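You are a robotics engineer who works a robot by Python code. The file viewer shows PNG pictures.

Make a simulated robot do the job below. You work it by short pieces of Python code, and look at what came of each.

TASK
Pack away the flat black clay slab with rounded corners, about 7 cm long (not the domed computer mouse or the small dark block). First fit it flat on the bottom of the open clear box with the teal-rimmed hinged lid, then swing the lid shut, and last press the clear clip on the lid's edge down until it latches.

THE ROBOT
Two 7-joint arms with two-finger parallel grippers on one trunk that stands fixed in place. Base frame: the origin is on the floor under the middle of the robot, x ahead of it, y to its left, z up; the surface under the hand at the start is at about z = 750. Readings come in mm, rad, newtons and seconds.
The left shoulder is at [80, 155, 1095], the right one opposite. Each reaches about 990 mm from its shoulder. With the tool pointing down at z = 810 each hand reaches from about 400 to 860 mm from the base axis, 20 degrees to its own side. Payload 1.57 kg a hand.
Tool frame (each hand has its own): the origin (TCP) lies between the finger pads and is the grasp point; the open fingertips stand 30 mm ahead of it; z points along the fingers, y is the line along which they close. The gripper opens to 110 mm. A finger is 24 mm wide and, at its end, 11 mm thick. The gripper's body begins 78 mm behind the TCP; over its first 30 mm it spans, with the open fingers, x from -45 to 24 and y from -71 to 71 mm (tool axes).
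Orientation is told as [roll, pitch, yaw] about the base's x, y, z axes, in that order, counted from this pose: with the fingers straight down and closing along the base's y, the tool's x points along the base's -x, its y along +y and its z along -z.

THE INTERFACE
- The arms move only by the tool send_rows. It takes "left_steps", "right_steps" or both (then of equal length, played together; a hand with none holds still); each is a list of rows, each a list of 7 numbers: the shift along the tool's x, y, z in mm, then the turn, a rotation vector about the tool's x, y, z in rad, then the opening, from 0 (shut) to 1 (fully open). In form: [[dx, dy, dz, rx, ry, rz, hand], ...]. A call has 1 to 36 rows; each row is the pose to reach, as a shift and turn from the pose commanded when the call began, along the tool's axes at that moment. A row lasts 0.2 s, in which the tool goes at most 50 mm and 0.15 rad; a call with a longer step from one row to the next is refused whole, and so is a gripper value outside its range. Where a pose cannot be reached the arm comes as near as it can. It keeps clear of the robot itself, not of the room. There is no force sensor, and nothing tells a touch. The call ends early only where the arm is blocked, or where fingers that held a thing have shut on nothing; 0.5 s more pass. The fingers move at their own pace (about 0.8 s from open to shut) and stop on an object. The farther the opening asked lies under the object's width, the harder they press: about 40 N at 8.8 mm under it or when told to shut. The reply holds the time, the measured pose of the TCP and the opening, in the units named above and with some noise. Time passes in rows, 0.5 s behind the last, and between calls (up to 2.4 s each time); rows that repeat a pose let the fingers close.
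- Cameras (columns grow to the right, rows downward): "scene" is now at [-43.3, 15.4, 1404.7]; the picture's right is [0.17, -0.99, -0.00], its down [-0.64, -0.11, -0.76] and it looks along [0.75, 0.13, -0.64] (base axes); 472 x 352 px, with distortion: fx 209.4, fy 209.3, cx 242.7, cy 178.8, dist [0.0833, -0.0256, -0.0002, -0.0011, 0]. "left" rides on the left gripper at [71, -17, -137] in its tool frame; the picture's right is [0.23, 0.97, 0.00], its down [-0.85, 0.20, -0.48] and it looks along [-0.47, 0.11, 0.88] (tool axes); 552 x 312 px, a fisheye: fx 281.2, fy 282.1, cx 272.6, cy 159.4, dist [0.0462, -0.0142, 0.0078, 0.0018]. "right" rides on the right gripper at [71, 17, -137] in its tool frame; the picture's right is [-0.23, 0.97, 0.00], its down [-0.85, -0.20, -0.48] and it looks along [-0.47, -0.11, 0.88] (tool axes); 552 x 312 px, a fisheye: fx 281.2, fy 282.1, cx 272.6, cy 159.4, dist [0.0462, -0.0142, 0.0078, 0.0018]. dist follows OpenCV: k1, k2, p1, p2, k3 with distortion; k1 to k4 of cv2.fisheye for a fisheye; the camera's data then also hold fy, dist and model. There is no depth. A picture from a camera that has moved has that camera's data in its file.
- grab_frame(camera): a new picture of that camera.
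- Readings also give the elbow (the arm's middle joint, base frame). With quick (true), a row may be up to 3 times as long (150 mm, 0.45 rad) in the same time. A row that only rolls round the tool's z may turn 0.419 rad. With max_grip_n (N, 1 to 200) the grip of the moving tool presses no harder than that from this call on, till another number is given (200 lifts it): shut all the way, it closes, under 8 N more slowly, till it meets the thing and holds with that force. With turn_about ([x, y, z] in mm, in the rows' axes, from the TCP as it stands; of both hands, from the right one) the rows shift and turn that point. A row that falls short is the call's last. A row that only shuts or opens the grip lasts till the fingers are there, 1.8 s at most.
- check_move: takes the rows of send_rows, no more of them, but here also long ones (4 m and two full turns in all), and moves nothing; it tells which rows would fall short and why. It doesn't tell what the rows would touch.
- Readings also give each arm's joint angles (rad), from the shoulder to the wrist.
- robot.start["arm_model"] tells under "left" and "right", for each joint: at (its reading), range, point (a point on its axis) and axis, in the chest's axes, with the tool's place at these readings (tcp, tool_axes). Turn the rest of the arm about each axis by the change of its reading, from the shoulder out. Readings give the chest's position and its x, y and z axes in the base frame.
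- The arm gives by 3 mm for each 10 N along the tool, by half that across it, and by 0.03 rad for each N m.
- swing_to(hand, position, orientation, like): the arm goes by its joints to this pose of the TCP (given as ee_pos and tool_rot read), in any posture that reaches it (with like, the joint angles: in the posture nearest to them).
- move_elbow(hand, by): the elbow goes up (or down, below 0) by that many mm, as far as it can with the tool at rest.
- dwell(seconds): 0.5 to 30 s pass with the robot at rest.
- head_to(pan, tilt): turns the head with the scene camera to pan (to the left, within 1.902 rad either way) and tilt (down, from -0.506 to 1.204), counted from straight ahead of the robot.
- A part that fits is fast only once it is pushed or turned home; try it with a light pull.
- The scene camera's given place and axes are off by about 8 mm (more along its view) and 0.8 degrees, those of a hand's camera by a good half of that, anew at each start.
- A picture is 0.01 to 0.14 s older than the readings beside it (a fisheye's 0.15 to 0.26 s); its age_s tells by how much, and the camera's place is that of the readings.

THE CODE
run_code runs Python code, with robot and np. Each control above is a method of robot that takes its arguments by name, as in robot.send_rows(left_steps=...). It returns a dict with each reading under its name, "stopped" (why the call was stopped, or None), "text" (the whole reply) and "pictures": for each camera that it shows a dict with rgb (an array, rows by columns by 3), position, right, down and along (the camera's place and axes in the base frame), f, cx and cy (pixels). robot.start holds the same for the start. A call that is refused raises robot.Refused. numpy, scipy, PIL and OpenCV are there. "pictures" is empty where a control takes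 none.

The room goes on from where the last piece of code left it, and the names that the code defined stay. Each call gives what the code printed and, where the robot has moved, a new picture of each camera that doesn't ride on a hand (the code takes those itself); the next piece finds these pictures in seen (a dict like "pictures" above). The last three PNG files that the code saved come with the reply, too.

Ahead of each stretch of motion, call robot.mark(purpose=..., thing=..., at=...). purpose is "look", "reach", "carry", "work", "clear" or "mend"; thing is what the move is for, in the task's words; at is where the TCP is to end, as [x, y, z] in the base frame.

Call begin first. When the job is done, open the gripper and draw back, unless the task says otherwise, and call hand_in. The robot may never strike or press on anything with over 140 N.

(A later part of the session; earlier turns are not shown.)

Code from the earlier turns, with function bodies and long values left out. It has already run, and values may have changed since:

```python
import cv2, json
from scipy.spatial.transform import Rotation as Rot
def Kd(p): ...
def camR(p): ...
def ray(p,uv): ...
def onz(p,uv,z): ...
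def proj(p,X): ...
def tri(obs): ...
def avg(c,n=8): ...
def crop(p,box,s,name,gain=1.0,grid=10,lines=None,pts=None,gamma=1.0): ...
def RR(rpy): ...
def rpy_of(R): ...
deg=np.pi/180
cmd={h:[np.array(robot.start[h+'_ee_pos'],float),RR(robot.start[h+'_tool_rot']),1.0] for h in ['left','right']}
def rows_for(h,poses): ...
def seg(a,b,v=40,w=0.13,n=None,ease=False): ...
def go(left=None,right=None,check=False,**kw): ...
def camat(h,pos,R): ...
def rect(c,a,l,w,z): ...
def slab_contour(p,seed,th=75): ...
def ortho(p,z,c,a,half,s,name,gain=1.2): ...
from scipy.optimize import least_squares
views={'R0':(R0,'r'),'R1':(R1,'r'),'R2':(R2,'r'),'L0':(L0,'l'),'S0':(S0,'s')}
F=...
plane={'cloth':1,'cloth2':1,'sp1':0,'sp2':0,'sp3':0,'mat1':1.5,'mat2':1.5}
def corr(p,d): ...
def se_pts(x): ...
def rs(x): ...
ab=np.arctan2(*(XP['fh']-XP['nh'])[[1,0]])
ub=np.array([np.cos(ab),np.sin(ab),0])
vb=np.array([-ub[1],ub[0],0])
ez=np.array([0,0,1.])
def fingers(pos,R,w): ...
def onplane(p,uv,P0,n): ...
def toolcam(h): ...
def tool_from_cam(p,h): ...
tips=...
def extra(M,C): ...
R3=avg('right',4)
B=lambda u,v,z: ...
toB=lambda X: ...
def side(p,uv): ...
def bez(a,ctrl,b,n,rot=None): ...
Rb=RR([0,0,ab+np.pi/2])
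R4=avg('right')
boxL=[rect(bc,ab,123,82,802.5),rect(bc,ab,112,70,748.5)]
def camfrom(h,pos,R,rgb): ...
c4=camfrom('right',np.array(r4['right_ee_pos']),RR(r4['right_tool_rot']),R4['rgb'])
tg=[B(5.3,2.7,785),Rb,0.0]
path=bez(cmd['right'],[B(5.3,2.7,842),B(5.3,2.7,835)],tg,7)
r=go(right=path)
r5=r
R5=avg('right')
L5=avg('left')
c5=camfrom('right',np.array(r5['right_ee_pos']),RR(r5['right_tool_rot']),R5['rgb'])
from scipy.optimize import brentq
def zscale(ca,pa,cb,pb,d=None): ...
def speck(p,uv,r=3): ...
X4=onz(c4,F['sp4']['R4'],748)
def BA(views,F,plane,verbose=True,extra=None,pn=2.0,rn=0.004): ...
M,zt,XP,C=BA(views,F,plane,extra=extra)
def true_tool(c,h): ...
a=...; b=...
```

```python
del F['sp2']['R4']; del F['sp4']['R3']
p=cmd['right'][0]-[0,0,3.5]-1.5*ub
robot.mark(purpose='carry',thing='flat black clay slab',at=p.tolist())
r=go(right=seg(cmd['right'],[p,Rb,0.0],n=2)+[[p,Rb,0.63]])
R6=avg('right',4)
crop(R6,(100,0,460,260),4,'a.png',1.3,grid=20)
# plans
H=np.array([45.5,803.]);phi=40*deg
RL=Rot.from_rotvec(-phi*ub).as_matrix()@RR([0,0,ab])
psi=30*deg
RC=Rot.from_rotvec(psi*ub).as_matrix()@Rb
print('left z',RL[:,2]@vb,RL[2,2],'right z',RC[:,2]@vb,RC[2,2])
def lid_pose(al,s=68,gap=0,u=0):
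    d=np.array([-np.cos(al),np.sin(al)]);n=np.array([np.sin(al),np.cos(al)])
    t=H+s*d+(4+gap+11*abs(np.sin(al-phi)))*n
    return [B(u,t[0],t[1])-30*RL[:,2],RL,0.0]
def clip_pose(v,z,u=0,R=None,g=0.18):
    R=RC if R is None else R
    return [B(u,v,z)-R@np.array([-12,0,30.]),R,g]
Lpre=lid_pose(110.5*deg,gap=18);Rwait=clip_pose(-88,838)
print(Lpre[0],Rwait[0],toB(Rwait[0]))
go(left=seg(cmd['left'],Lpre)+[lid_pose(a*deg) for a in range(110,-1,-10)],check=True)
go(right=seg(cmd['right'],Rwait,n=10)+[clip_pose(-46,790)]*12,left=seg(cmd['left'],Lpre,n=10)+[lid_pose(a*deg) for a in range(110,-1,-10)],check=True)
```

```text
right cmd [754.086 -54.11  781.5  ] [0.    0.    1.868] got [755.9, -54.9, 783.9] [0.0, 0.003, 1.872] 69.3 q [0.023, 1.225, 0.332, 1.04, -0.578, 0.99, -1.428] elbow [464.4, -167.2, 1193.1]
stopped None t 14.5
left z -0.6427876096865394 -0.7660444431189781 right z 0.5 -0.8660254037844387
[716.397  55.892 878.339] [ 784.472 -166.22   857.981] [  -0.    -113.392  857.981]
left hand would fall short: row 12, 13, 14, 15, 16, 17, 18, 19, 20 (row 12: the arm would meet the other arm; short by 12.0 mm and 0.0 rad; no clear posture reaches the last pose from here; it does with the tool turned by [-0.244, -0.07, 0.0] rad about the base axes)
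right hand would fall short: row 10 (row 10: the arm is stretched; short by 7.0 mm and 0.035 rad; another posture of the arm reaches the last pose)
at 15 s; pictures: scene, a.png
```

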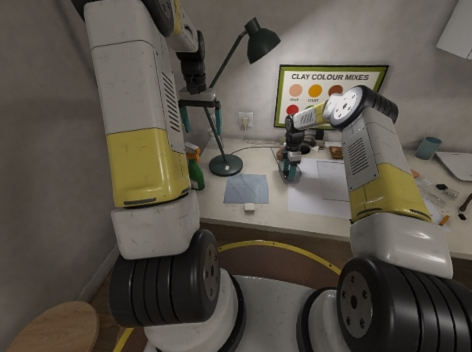

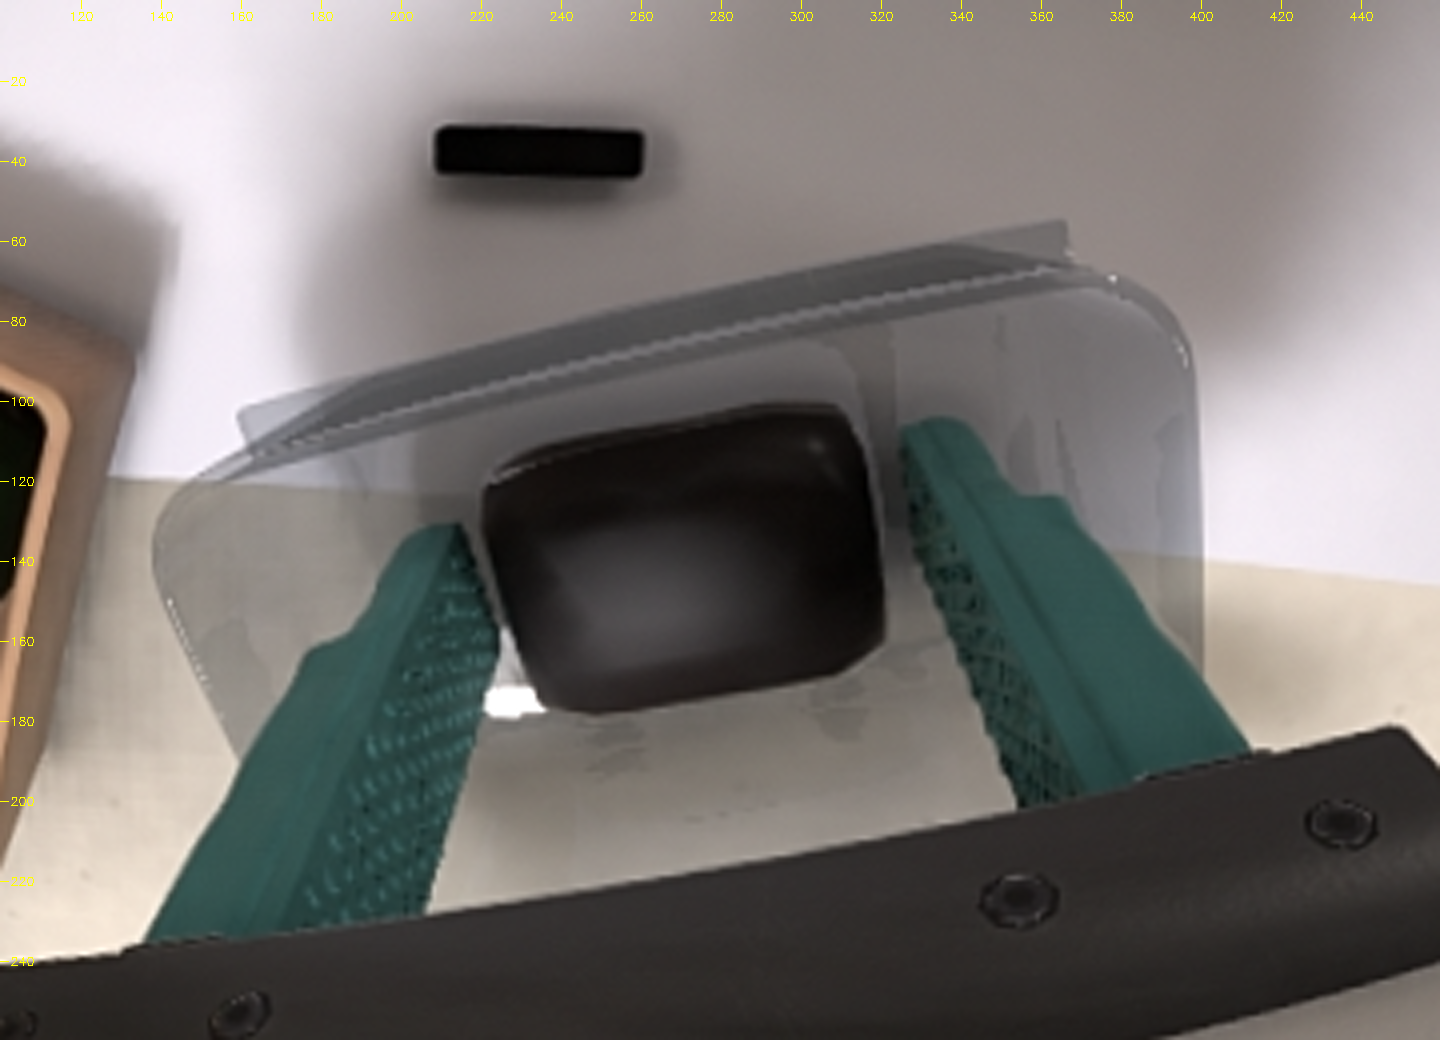

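```python
psi=20*deg
RC=Rot.from_rotvec(psi*ub).as_matrix()@Rot.from_rotvec(-5*deg*vb).as_matrix()@Rb
print(RC[:,2]@ub,RC[:,2]@vb,RC[2,2])
Rwait=clip_pose(-84,836,g=0.2)
up=[cmd['right'][0]+[0,0,62],Rb,0.63]
pr=[[cmd['right'][0]+[0,0,dz],Rb,0.63] for dz in (6,20,40,62)]
tail=bez(up,[up[0]+[0,0,22],B(0,-30,868)],Rwait,7)
pr+=tail;pr+=[pr[-1]]*2
pl=seg(cmd['left'],Lpre,n=len(pr),ease=True)
print([toB(p[0]).round().tolist() for p in pr])
go(right=pr+[Rwait]*12+[clip_pose(-55,820),clip_pose(-45,790)],left=pl+[lid_pose(a*deg) for a in range(110,-1,-10)]+[lid_pose(0,gap=-3)]*2,check=True)
print('lamp base',tri([(C['S0'],(225,160.5)),(C['L0'],(235.5,152)),(C['R0'],(549,116.5))]))
print('switch',tri([(C['S0'],(226.7,167.5)),(C['L0'],(227,120.5)),(C['R0'],(546,93))]))
n1=np.cross(ray(C['S0'],(224.3,160)),ray(C['S0'],(204,108)));n2=np.cross(ray(C['L0'],(235.5,153)),ray(C['L0'],(249,220)))
d=np.cross(n1,n2);d/=np.linalg.norm(d)*np.sign(d[2]);print('pole dir',d)
```

```text
0.08715574274765818 0.3407186534216101 -0.9361168066628591
[[4.0, 3.0, 788.0], [4.0, 3.0, 802.0], [4.0, 3.0, 822.0], [4.0, 3.0, 844.0], [4.0, 2.0, 850.0], [3.0, -11.0, 860.0], [1.0, -34.0, 864.0], [-1.0, -59.0, 864.0], [-2.0, -82.0, 862.0], [-2.0, -99.0, 861.0], [-3.0, -105.0, 860.0], [-3.0, -105.0, 860.0], [-3.0, -105.0, 860.0]]
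every row is in reach
lamp base (array([787.648, 261.534, 782.758]), [array([-0.4,  0.3]), array([-1.8,  1.6]), array([ 0.1, -0.6])])
switch (array([733.95 , 239.987, 781.435]), [array([-0.3,  0.4]), array([-1.2, -0. ]), array([0.4, 0.7])])
pole dir [-0.283  0.11   0.953]
at 15 s; pictures: scene
```

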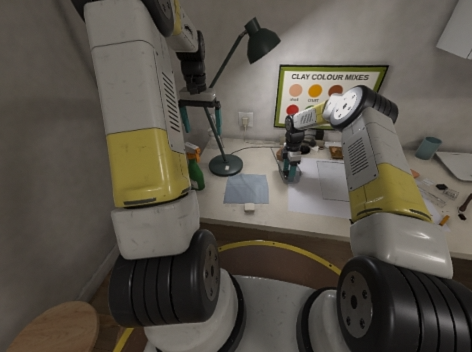

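```python
robot.mark(purpose='clear',thing='flat black clay slab',at=Rwait[0].tolist())
r=go(right=pr[:-2]);r7=r
robot.mark(purpose='reach',thing='teal-rimmed hinged lid',at=Lpre[0].tolist())
r=go(left=seg(cmd['left'],Lpre,n=11,ease=True));l7=r
R7=avg('right');L7=avg('left');S7=avg('scene')
def lidL(al,off=np.zeros(3)):
    d=np.array([-np.cos(al),np.sin(al)])
    return np.array([B(u,*(H+s*d))+off for u,s in [(-58,6.4),(58,6.4),(58,85),(-58,85),(-58,6.4)]])
crop(corr(R7,M['r']),(0,0,552,312),3,'a.png',1.3,grid=20,lines=boxL)
crop(corr(L7,M['l']),(0,0,552,312),3,'b.png',1.3,grid=20,lines=[lidL(110.5*deg)])
crop(S7,(230,100,350,200),9,'c.png',1.3)
```

```text
right cmd [ 779.659 -159.438  859.979] [-0.087 -0.349  1.868] got [780.0, -162.2, 862.0] [-0.09, -0.351, 1.872] 42.4 q [0.34, 1.206, 0.559, 0.859, -0.344, 1.194, -1.831] elbow [442.0, -276.4, 1186.4]
stopped None t 17.4
left cmd [716.397  55.892 878.339] [-0.698  0.     0.297] got [714.8, 57.6, 880.3] [-0.702, -0.002, 0.294] 0.1 q [0.321, 0.918, 0.347, 1.532, 0.452, 0.627, -0.206] elbow [399.6, 278.9, 1288.5]
stopped None t 20.9
at 21 s; pictures: scene, a.png, b.png, c.png
```

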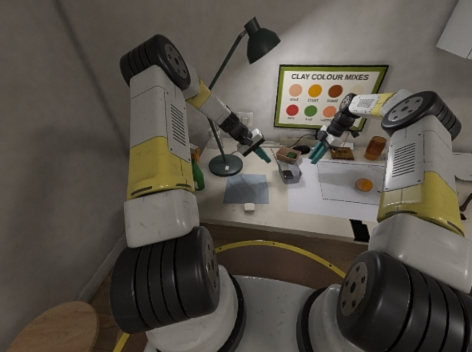

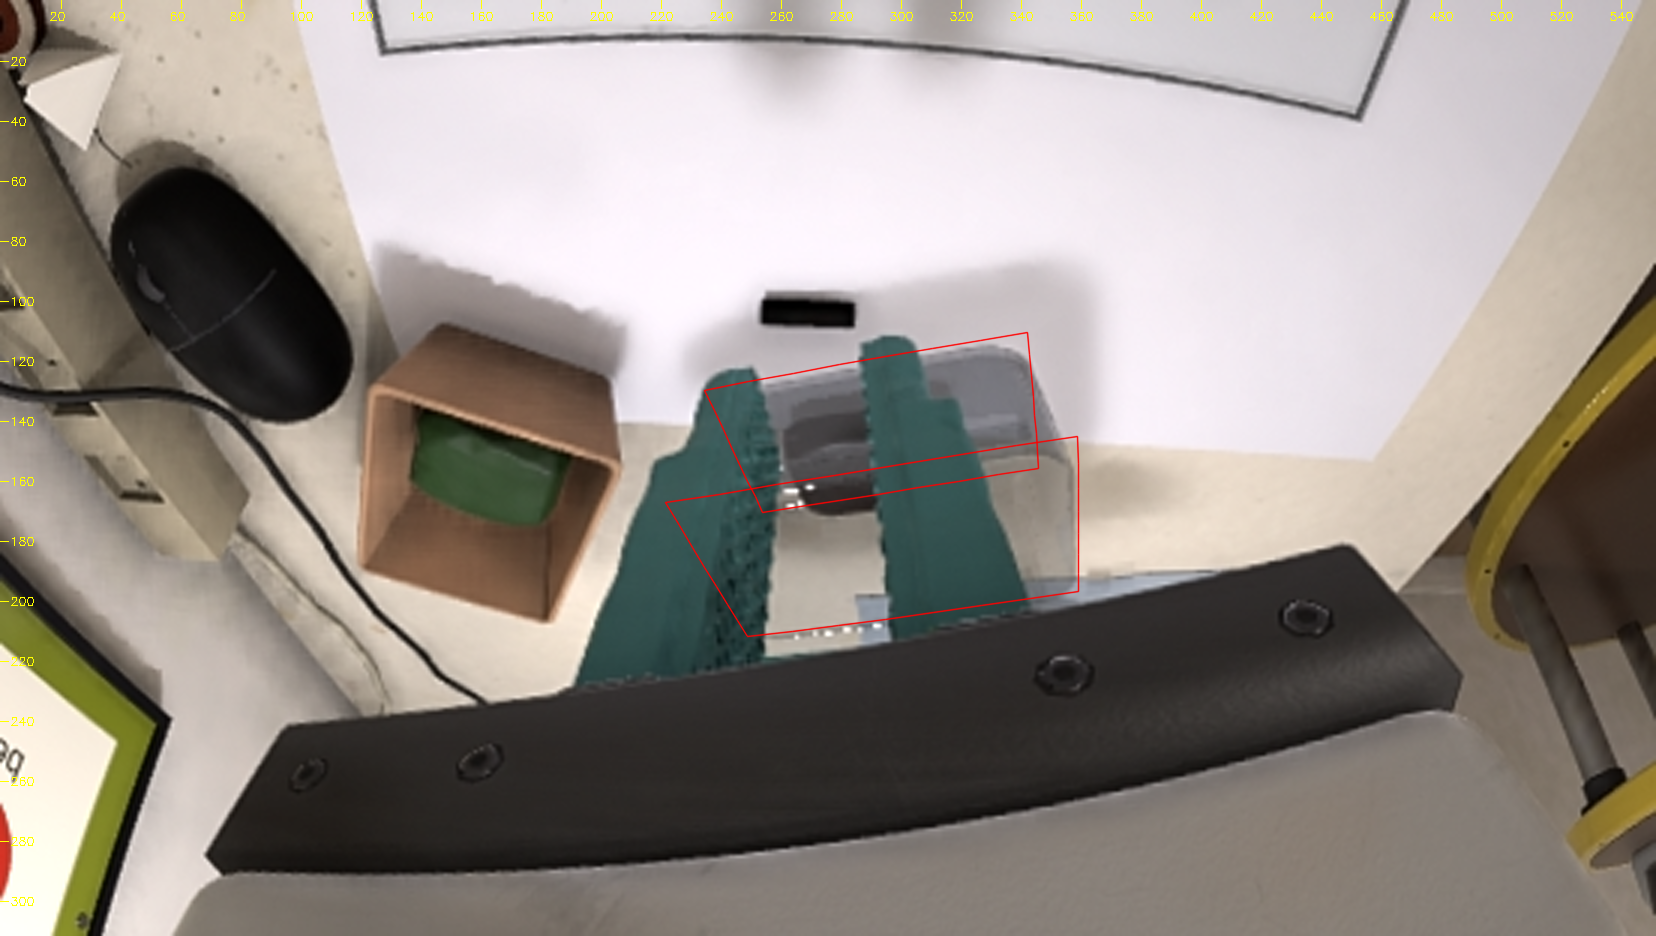

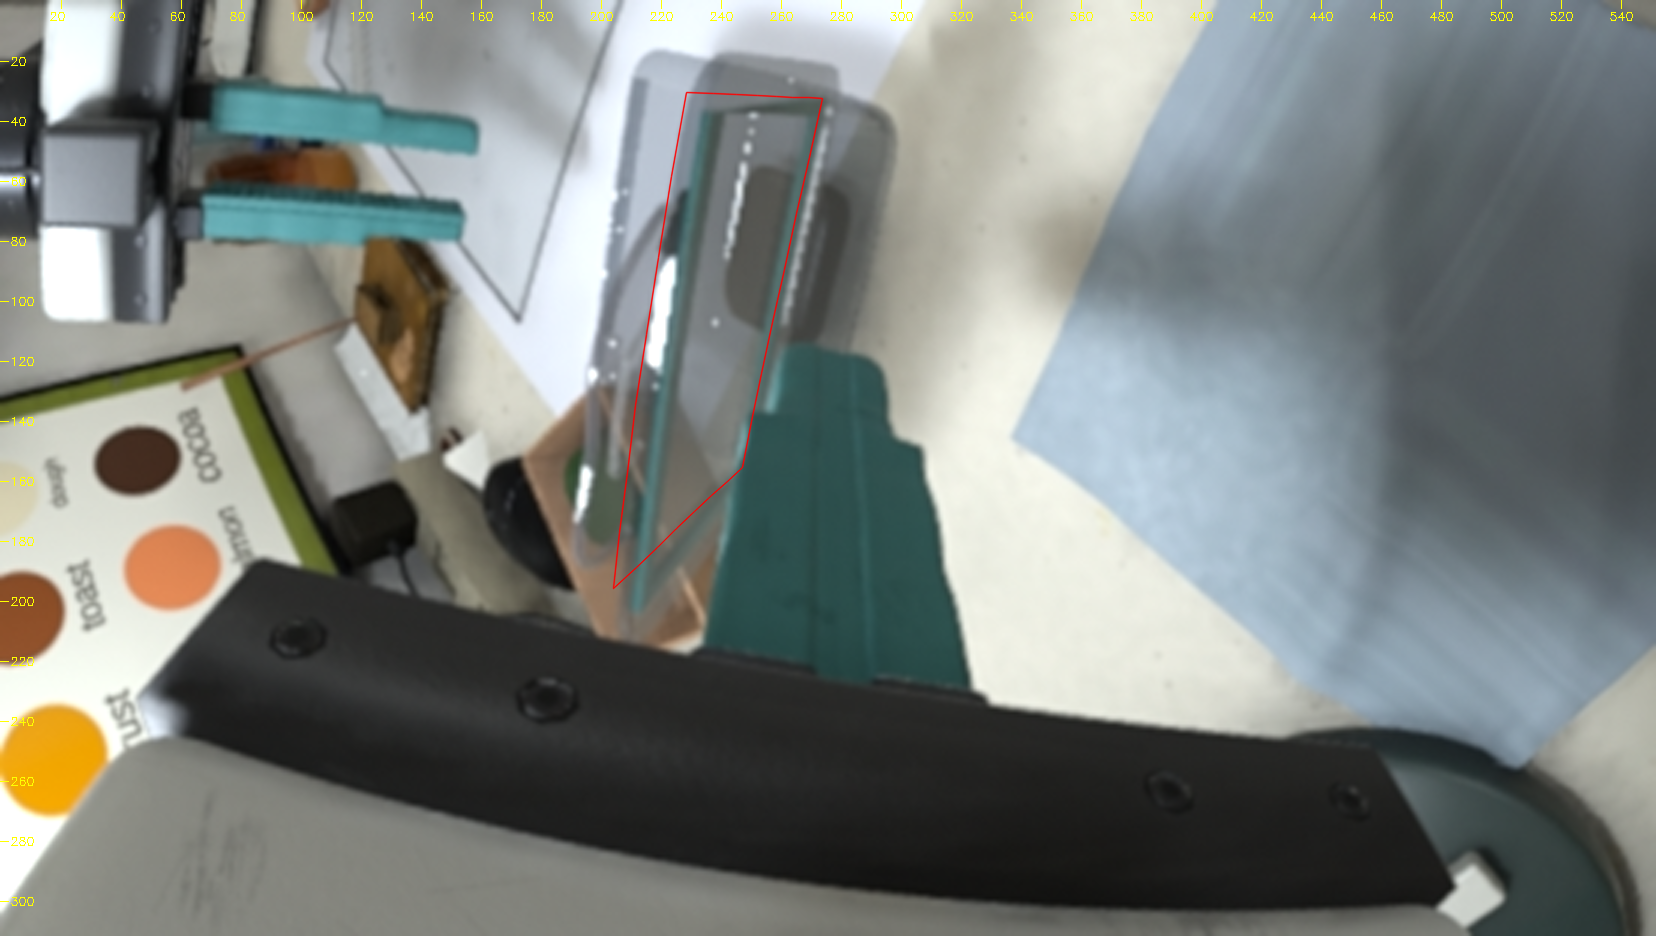

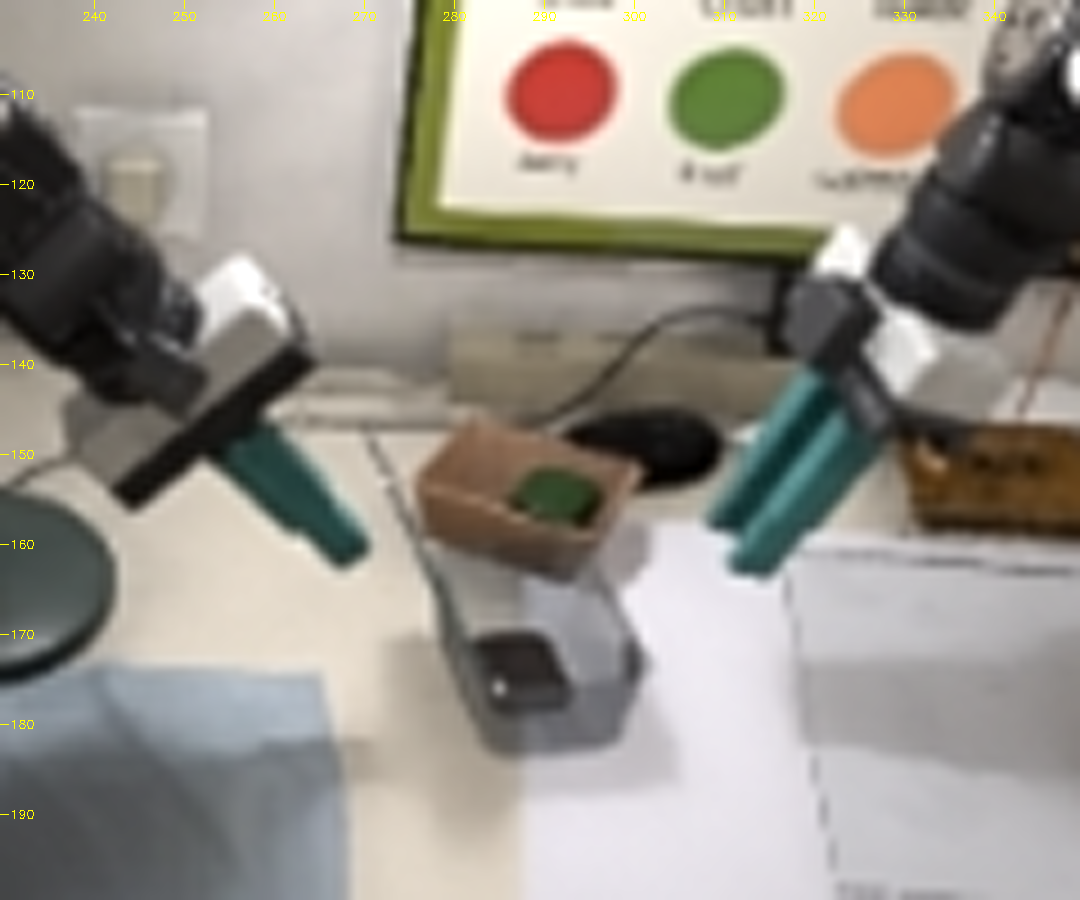

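```python
views.update({'R7':(R7,'r'),'L7':(L7,'l')})
F['mat1']['R7']=(453,39);F['mat2']['R7']=(127.5,17);F['mat2']['L7']=(172.7,106.7);F['cloth']['L7']=(336.7,145.3);F['cloth']['R7']=(284.7,198.3);F['pap']['R7']=(458,153)
F['st1']['R7']=(284.7,104);F['st2']['R7']=(253.3,103)
tips['l']=[((12,55,30),(361.7,136.7)),((-12,55,30),(351.3,165.7)),((12,-55,30),(188,99.7)),((-12,-55,30),(185,131.5))]
def extra(M,C):
    o=[]
    for h in ('right','left'):
        t=corr(toolcam(h),M[h[0]]);o.append(((proj(t,np.array([X for X,uv in tips[h[0]]],float))-np.array([uv for X,uv in tips[h[0]]]))/1.5).ravel())
    return o
M,zt,XP,C=BA(views,F,plane,extra=extra)
for v in ['R5','R7','L0','L7']:
    h='right' if v[0]=='R' else 'left'
    a,b=true_tool(C[v],h);a2,b2=tool_from_cam(views[v][0],h);print(v,a,rpy_of(b),'minus reported',a-a2,rpy_of(b)-rpy_of(b2),'tip',toB(a+30*b[:,2]))
print('cmd tips',toB(cmd['left'][0]+30*RL[:,2]),toB(cmd['right'][0]+30*RC[:,2]))
crop(C['L7'],(170,0,330,230),5,'b.png',1.3,lines=[lidL(113*deg)]+boxL)
crop(C['R7'],(210,90,380,230),7,'a.png',1.3,lines=boxL)
```

```text
{'r': array([ 0.   , -0.563,  4.255, -0.002,  0.001, -0.006]), 'l': array([ 1.093, -0.602,  6.052, -0.004, -0.009,  0.003]), 's': array([-3.799,  0.42 ,  1.897, -0.01 , -0.008,  0.007])} z 748.3549135480173 sd [0.63  0.644 1.035 0.003 0.003 0.003] 1.4235580702950186 cost 44.50118299454235
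nh [-57.   47.6 808.3] {'R0': [-0.2, 0.2], 'R1': [-0.1, 0.2], 'R2': [0.0, 0.5], 'L0': [-0.0, -0.9], 'R3': [-0.1, -0.4]}
nt [-54.7  75.3 881.4] {'R0': [-0.2, 0.1], 'R1': [0.0, 0.0], 'R2': [0.1, -0.0], 'L0': [-0.0, 0.0], 'S0': [-0.1, -1.0]}
fh [ 58.2  47.2 808.8] {'R0': [-0.1, 0.1], 'R1': [0.2, -0.8], 'R2': [-0.2, 0.3], 'L0': [0.1, 0.4]}
ft [ 60.3  75.3 882.2] {'R0': [0.1, 0.2], 'L0': [-0.0, -0.0], 'S0': [0.1, 0.6]}
mat1 [-161.6 -100.1  750.5] {'R0': [-0.1, -0.2], 'L0': [-0.1, 0.1], 'S0': [-0.0, 0.1], 'R7': [-0.1, 0.0]}
mat2 [  99.7 -179.7  750. ] {'R0': [0.6, -0.1], 'L0': [-0.1, -0.2], 'S0': [-0.0, 0.1], 'R1': [-0.1, 0.3], 'R7': [0.0, -0.3], 'L7': [-0.0, 0.1]}
cloth [ 32.2 103.4 749. ] {'R0': [-0.2, -0.1], 'L0': [0.1, 0.6], 'S0': [0.0, -0.0], 'R1': [0.2, 0.3], 'R2': [-0.5, -0.6], 'R3': [0.2, 0.2], 'R4': [0.1, 0.1], 'L7': [0.0, -0.0], 'R7': [0.4, -0.1]}
cloth2 [-155.9  131.3  749.4] {'R2': [-0.2, 0.0], 'R0': [-0.0, -0.3], 'S0': [-0.0, 0.0]}
st1 [ -1.9 -57.6 751.1] {'R4': [-0.0, 0.3], 'R5': [-0.0, 0.0], 'R1': [-0.4, -0.1], 'R7': [0.2, -0.1]}
st2 [ 26.9 -65.8 752.1] {'R4': [0.2, -0.0], 'R5': [-0.1, -0.1], 'R1': [0.1, 0.2], 'R2': [0.5, -0.5], 'R7': [-0.4, 0.7]}
sp1 [-52.   78.2 748.3] {'R2': [0.1, 0.1], 'R1': [-0.2, -0.2], 'R0': [0.2, 0.1], 'R3': [-0.0, 0.1]}
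sp2 [-63.1  74.7 748.3] {'R2': [-0.0, -0.2], 'R1': [0.1, 0.0], 'R3': [-0.0, 0.1]}
sp3 [-261.3   48.5  748.4] {'R2': [0.1, -0.0], 'R1': [0.0, 0.1], 'R3': [0.0, 0.1], 'R4': [-0.1, -0.2]}
sp4 [-152.6   78.4  748.3] {'R4': [-0.0, -0.1], 'R5': [0.1, 0.2], 'R1': [-0.1, 0.1], 'R2': [0.1, -0.2]}
sp5 [-216.1   74.3  748.4] {'R4': [-0.0, 0.0], 'R5': [0.0, -0.0]}
sp6 [-214.5   45.5  748.4] {'R4': [0.0, -0.0], 'R5': [-0.0, 0.0]}
pap [-204.8   64.1  748.5] {'R4': [0.1, 0.2], 'R5': [0.0, -0.1], 'R7': [-0.1, -0.1]}
lg1 [-48.4 -44.5 796.5] {'R4': [0.0, -0.1], 'R5': [-0.1, -0.1], 'R1': [0.2, -0.3], 'R2': [-0.1, 0.3]}
lg2 [ 46.9 -44.4 798.5] {'R4': [-0.1, -0.2], 'R5': [0.1, 0.1]}
R5 [756.318 -54.867 788.965] [0.    0.005 1.872] minus reported [0.245 0.141 1.971] [ 0.001 -0.001  0.002] tip [  5.711   1.185 758.965]
R7 [ 780.17  -163.368  861.173] [-0.086 -0.351  1.865] minus reported [ 0.228  0.648 -1.036] [-0.002  0.001  0.001] tip [ -0.655 -99.144 833.104]
L0 [ 638.108  292.142 1050.657] [-0.     0.001 -0.003] minus reported [-0.112  0.372  1.945] [-0.001 -0.002 -0.003] tip [  -5.658  367.739 1020.657]
L7 [715.513  58.168 878.68 ] [-0.7   -0.001  0.295] minus reported [-0.32   0.028  0.131] [-0.001  0.     0.001] tip [ -0.211 102.023 855.738]
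cmd tips [  0.     99.633 855.358] [ -0.    -95.276 831.896]
at 21 s; pictures: b.png, a.png
```

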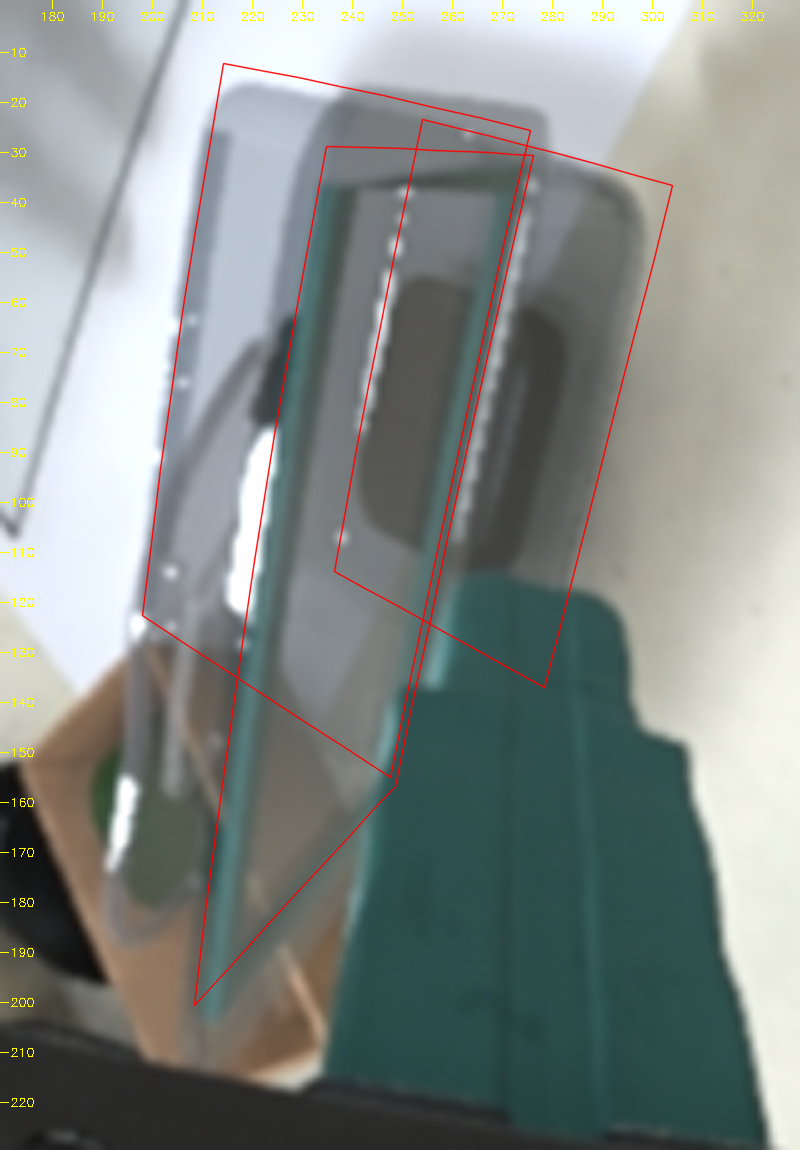

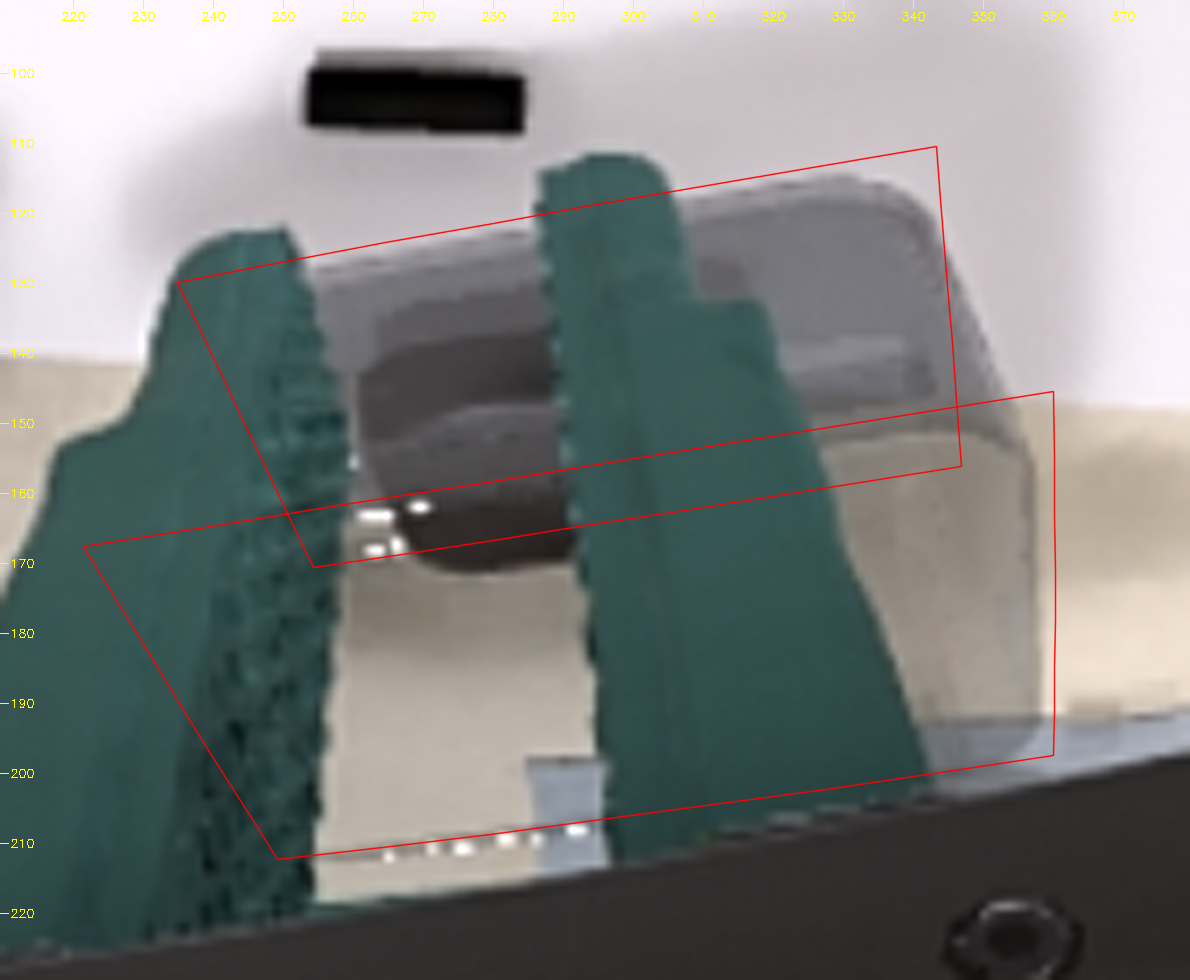

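```python
pl=[lid_pose(111*deg,gap=12,u=1),lid_pose(111*deg,gap=4,u=1.5)]+[lid_pose(a*deg,u=1.5) for a in (107,100,92,84,76,68,60,52,44,36,28,21,15,10,6,3,1.5)]
robot.mark(purpose='work',thing='teal-rimmed hinged lid',at=pl[-1][0].tolist())
r=go(left=pl);l8=r
R8=avg('right');L8=avg('left');S8=avg('scene')
c8=dict(C['R7']);c8['rgb']=R8['rgb']
crop(c8,(200,90,390,235),7,'a.png',1.3,lines=[lidL(0)])
crop(corr(L8,M['l']),(90,0,420,240),4,'b.png',1.3,grid=20,lines=[lidL(0)])
crop(S8,(240,120,340,200),10,'c.png',1.3)
```

```text
left cmd [753.531 -60.147 838.605] [-0.698  0.     0.297] got [751.8, -60.9, 841.0] [-0.702, -0.002, 0.292] 0.1 q [0.098, 1.089, 0.314, 1.342, 0.447, 0.552, -0.066] elbow [443.1, 202.4, 1236.9]
stopped None t 24.9
at 25 s; pictures: scene, a.png, b.png, c.png
```

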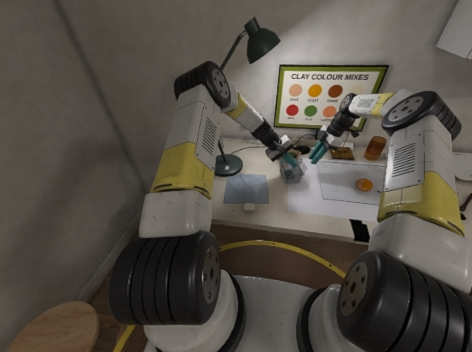

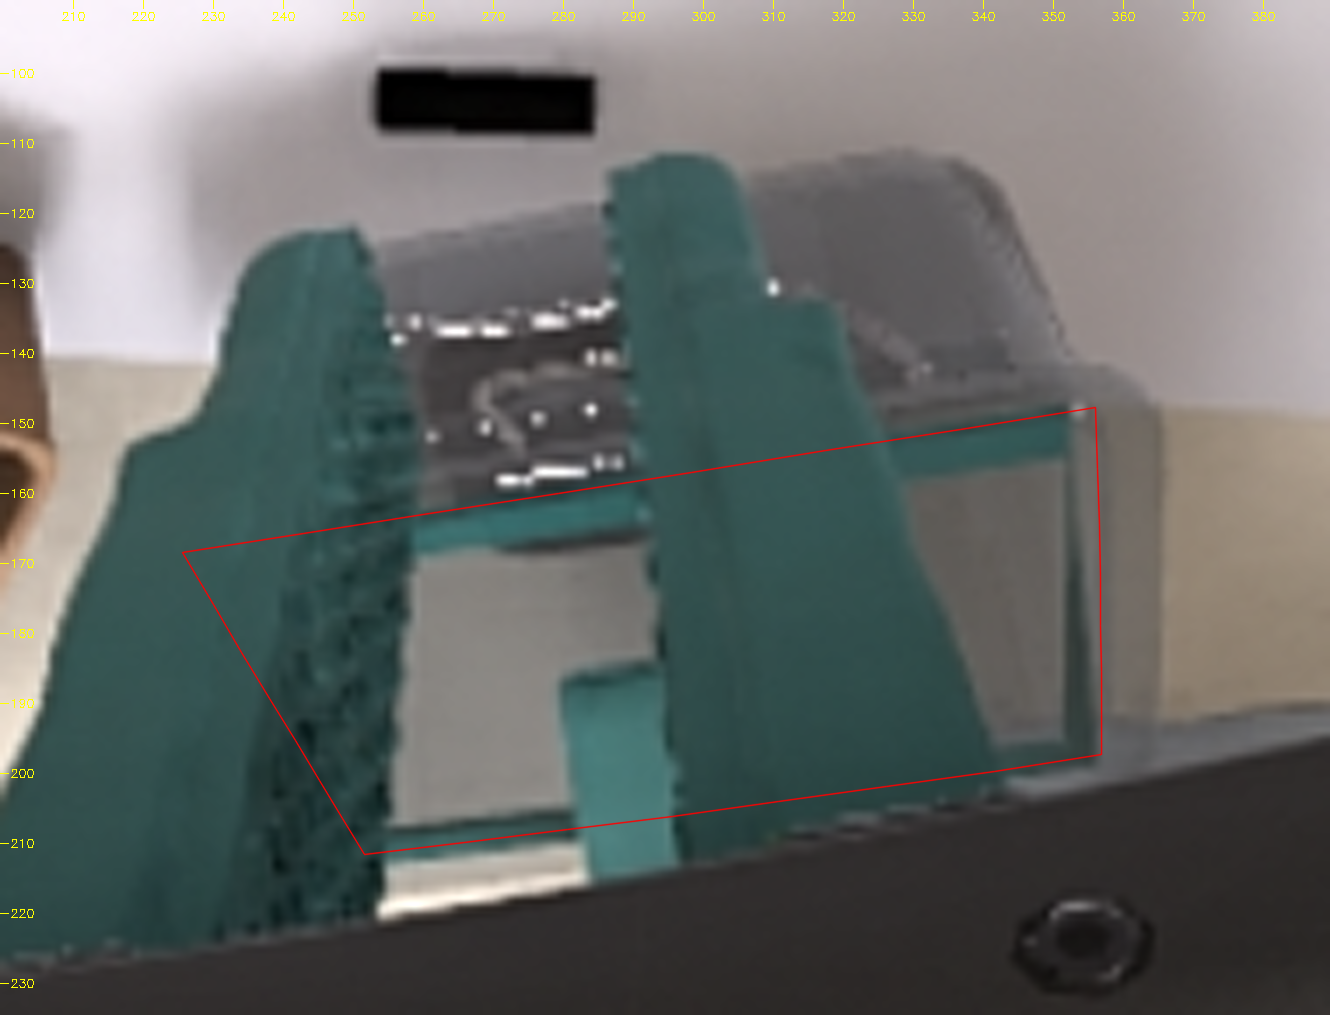

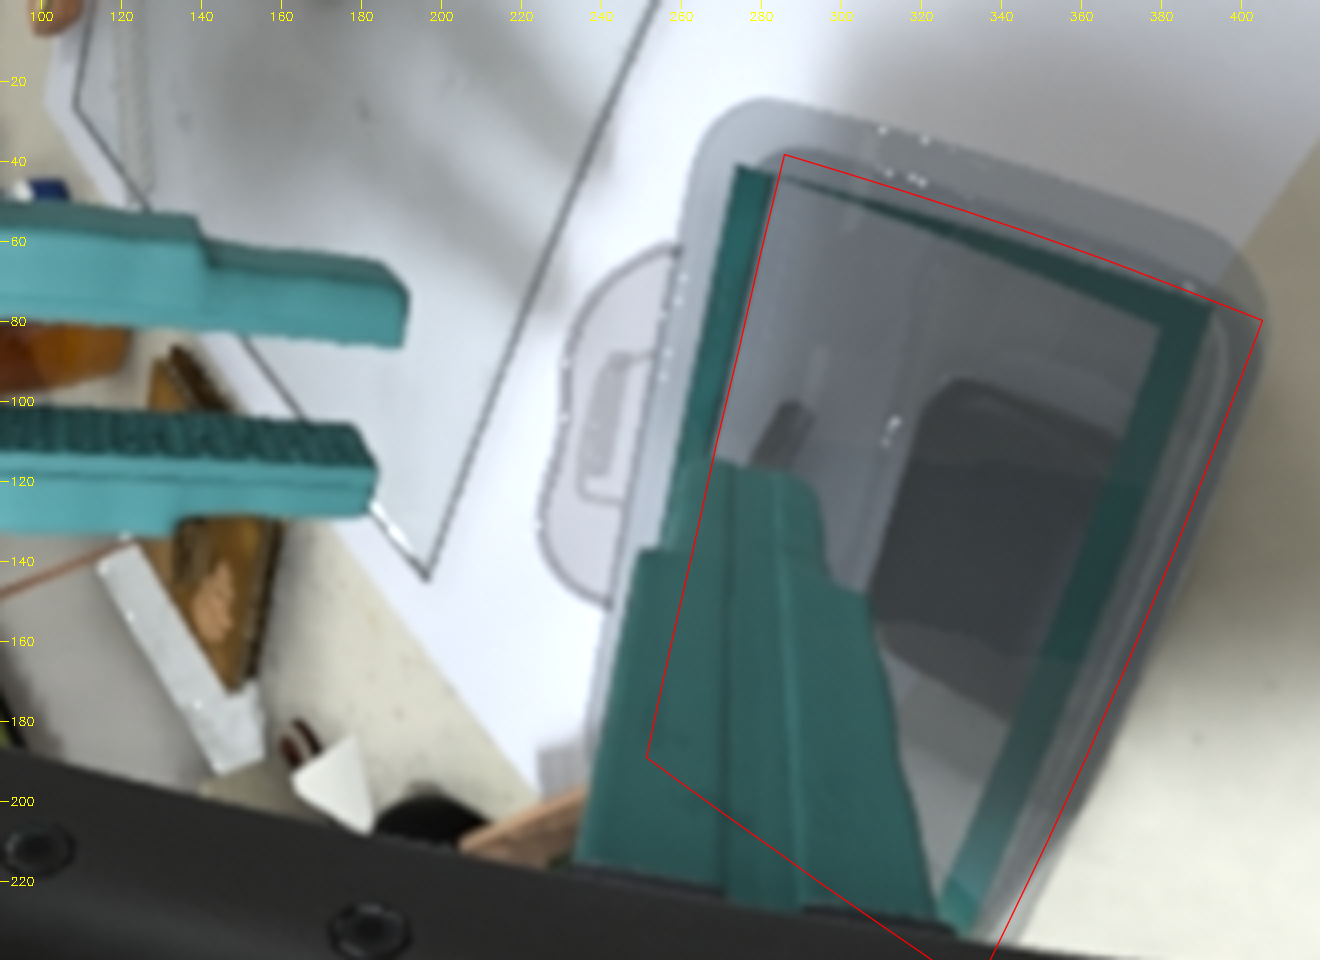

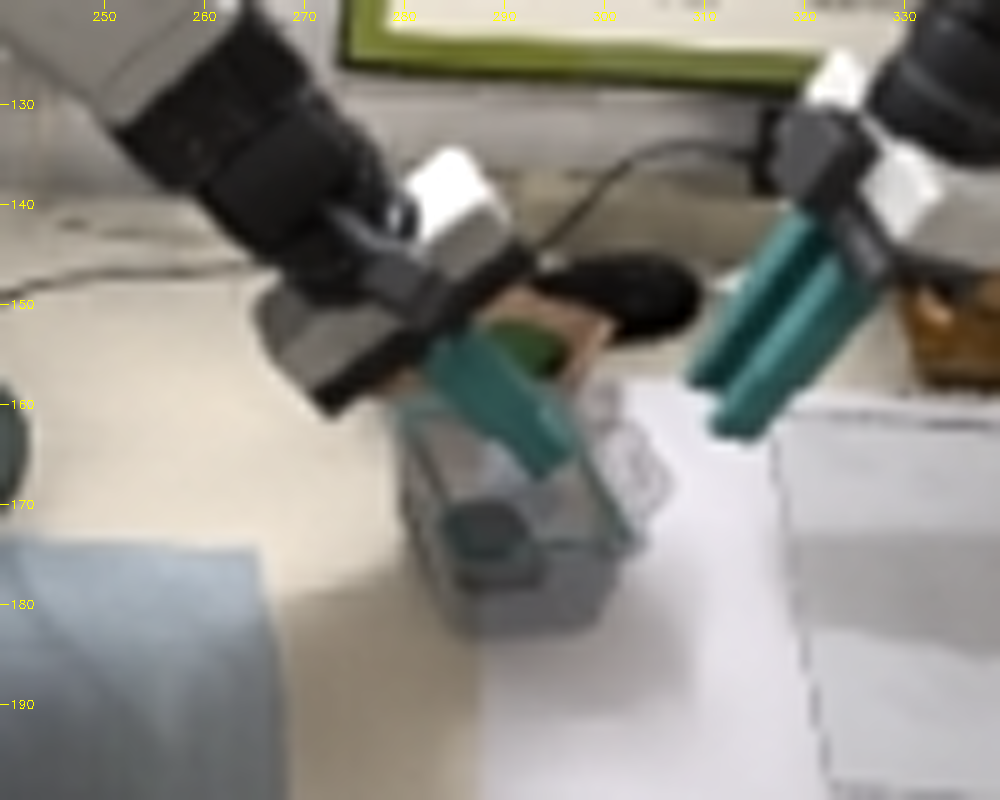

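```python
views.update({'L8':(L8,'l')})
F['mat2']['L8']=(196.3,144.3);F['mat3']={'R0':(198.7,224.3),'L7':(108.7,20.5),'L8':(108.5,26.3)};plane['mat3']=1.5
F['st1']['L8']=(289.5,100.5)
F['tc1']={'R7':(352.5,147),'L8':(273.7,41)}
F['tc2']={'R7':(355.3,197.5),'L8':(392.7,77)}
F['cl1']={'R7':(332.5,144),'L8':(260,61)}
F['cw2']={'R7':(274,154),'L8':(244.5,125.3)}
F['cw3']={'R7':(268,145),'L8':(234.3,123)}
F['rf']={'R7':(289.3,144.5),'L8':(189.7,86.7),'L7':(158.7,50.5)};del F['rf']
def extra2(M,C):
    o=extra(M,C);a,b=None,None
    t=corr(toolcam('right'),M['r']);R=camR(C['R7'])@camR(t).T;p=C['R7']['position']-R@t['position']
    X=np.array([p+R@np.array(q) for q in [(-12,11,30),(-12,-11,30),(12,-11,30)]])
    o.append(((proj(C['L8'],X)-np.array([(189.9,86.7),(184,116.5),(178.5,106)]))/0.8).ravel());return o
M,zt,XP,C=BA(views,F,plane,extra=extra2,verbose=False);print(extra2(M,C)[-1],zt)
for f in ['mat2','mat3','st1','tc1','tc2','cl1','cw2','cw3']:print(f,toB(XP[f]).round(1),{v:(proj(C[v],XP[f])-uv).round(1).tolist() for v,uv in F[f].items()})
for v in ['R7','L8']:
    h='right' if v[0]=='R' else 'left'
    a,b=true_tool(C[v],h);a2,b2=tool_from_cam(views[v][0],h);print(v,a,rpy_of(b),'minus reported',a-a2,rpy_of(b)-rpy_of(b2),'tip',toB(a+30*b[:,2]))
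print('cmd tips',toB(cmd['left'][0]+30*RL[:,2]),toB(cmd['right'][0]+30*RC[:,2]))
def line2(c1_,uv1,c2_,uv2):
    o1,d1=side(c1_,uv1);o2,d2=side(c2_,uv2);t=np.linalg.solve(np.stack([d1[1:],-d2[1:]],1),(o2-o1)[1:]);return (o1+t[0]*d1).round(1),(o2+t[1]*d2).round(1)
print('clip tip',line2(C['R7'],(277,135),C['L8'],(229,105)))
print('lid edge',line2(C['R7'],(345,142.5),C['L8'],(261.5,48)))
crop(C['L8'],(210,10,420,170),7,'a.png',1.3)
```

```text
[-0.072  0.993  0.574 -0.311 -0.819 -1.798] 749.144788566333
mat2 [  98.5 -179.6  751.4] {'R0': [0.8, 0.0], 'L0': [-0.1, -0.2], 'S0': [-0.0, 0.0], 'R1': [-0.0, 0.5], 'R7': [-0.0, -0.3], 'L7': [0.0, 0.1], 'L8': [0.0, -0.2]}
mat3 [  -6.2 -521.9  750.6] {'R0': [-0.0, -0.2], 'L7': [-0.1, -0.0], 'L8': [-0.0, 0.1]}
st1 [ -2.7 -58.1 752.2] {'R4': [0.0, 0.2], 'R5': [0.0, -0.0], 'R1': [-0.5, -0.1], 'R7': [0.4, -0.2], 'L8': [0.0, 0.4]}
tc1 [-54.3 -44.9 806.7] {'R7': [-0.5, 0.1], 'L8': [0.0, -0.4]}
tc2 [-56.3  34.  806.3] {'R7': [0.3, -0.1], 'L8': [-0.0, 0.1]}
cl1 [-38.6 -52.5 806.9] {'R7': [0.1, -0.0], 'L8': [-0.0, 0.0]}
cw2 [  9.1 -53.7 808.5] {'R7': [0.2, -0.1], 'L8': [-0.1, 0.2]}
cw3 [ 11.6 -64.6 808.1] {'R7': [-0.2, 0.1], 'L8': [0.1, -0.2]}
R7 [ 780.123 -162.531  860.812] [-0.085 -0.351  1.866] minus reported [ 0.18   1.485 -1.397] [-0.     0.001  0.002] tip [ -0.518 -98.319 832.742]
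L8 [751.158 -59.969 839.52 ] [-0.7   -0.004  0.292] minus reported [0.369 0.61  0.451] [ 0.001 -0.002 -0.002] tip [ -0.736 -21.372 816.576]
cmd tips [  1.5   -22.193 815.624] [ -0.    -95.276 831.896]
clip tip (array([  2.1, -73.5, 807.9]), array([  0.6, -73.5, 807.9]))
lid edge (array([-48.6, -52.8, 807.8]), array([-47.5, -52.8, 807.8]))
at 25 s; pictures: a.png
```

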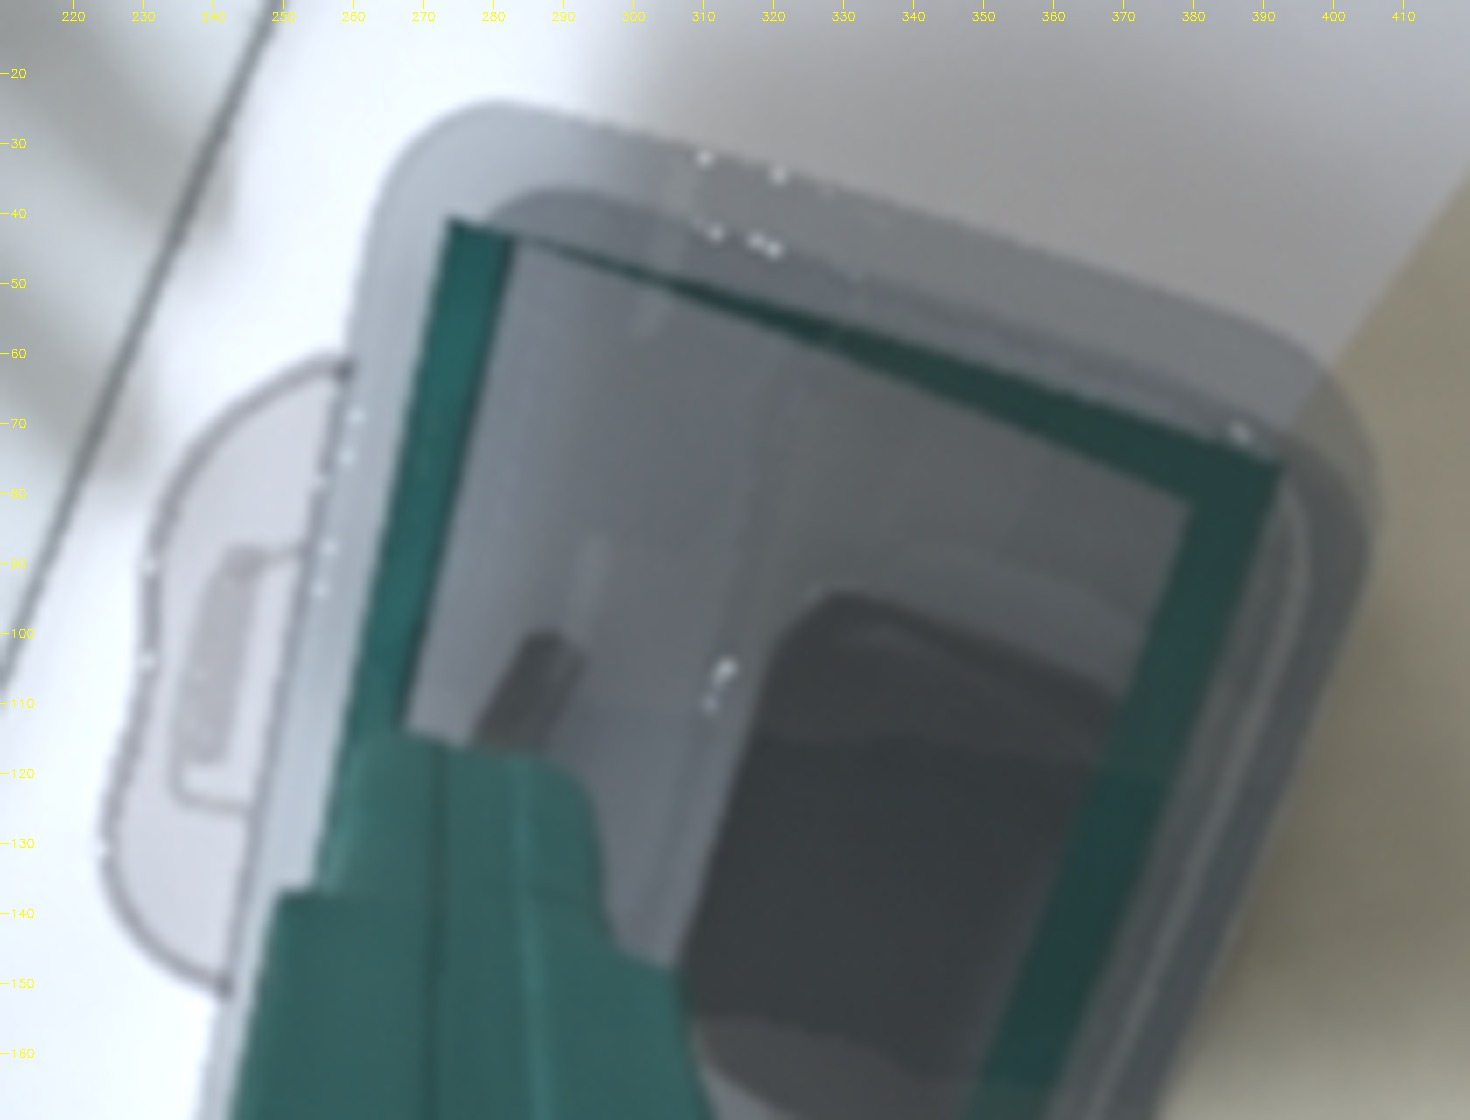

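```python
RC2=Rot.from_rotvec(1.0*deg*ez).as_matrix()@RC
Lh=[cmd['left'][0]+[0,0,-5.5],RL,0.0]
E=[(-79,833),(-70,826),(-64,818),(-62.5,810),(-62,804),(-61.2,800),(-59.8,797),(-57.5,794),(-55,792),(-52.5,791),(-50,790.5)]
pr=[clip_pose(v,z,u=0,R=RC2,g=0.16) for v,z in E]
pl=seg(cmd['left'],Lh,n=3)+[Lh]*(len(pr)-3)
robot.mark(purpose='work',thing="clear clip on the lid's edge",at=pr[-1][0].tolist())
ck=go(left=pl,right=pr,check=True)
if 'every row' in ck['text']:
    r=go(left=pl,right=pr);r9=r
    R9=avg('right');L9=avg('left');S9=avg('scene')
    crop(R9,(170,60,400,235),6,'a.png',1.3)
    crop(L9,(170,0,420,240),5,'b.png',1.3)
    crop(S9,(240,120,340,200),10,'c.png',1.3)
```

```text
every row is in reach
left cmd [753.531 -60.147 833.105] [-0.698  0.     0.297] got [753.2, -59.5, 839.1] [-0.708, -0.002, 0.292] 0.1 q [0.103, 1.098, 0.319, 1.333, 0.447, 0.555, -0.073] elbow [444.0, 203.3, 1234.8]
right cmd [ 770.067 -126.861  814.479] [-0.087 -0.349  1.886] got [770.3, -129.4, 814.3] [-0.082, -0.343, 1.88] 17.4 q [0.309, 1.25, 0.536, 0.925, -0.361, 1.087, -1.798] elbow [452.0, -267.7, 1171.9]
stopped None t 28.0
at 28 s; pictures: scene, a.png, b.png, c.png
```

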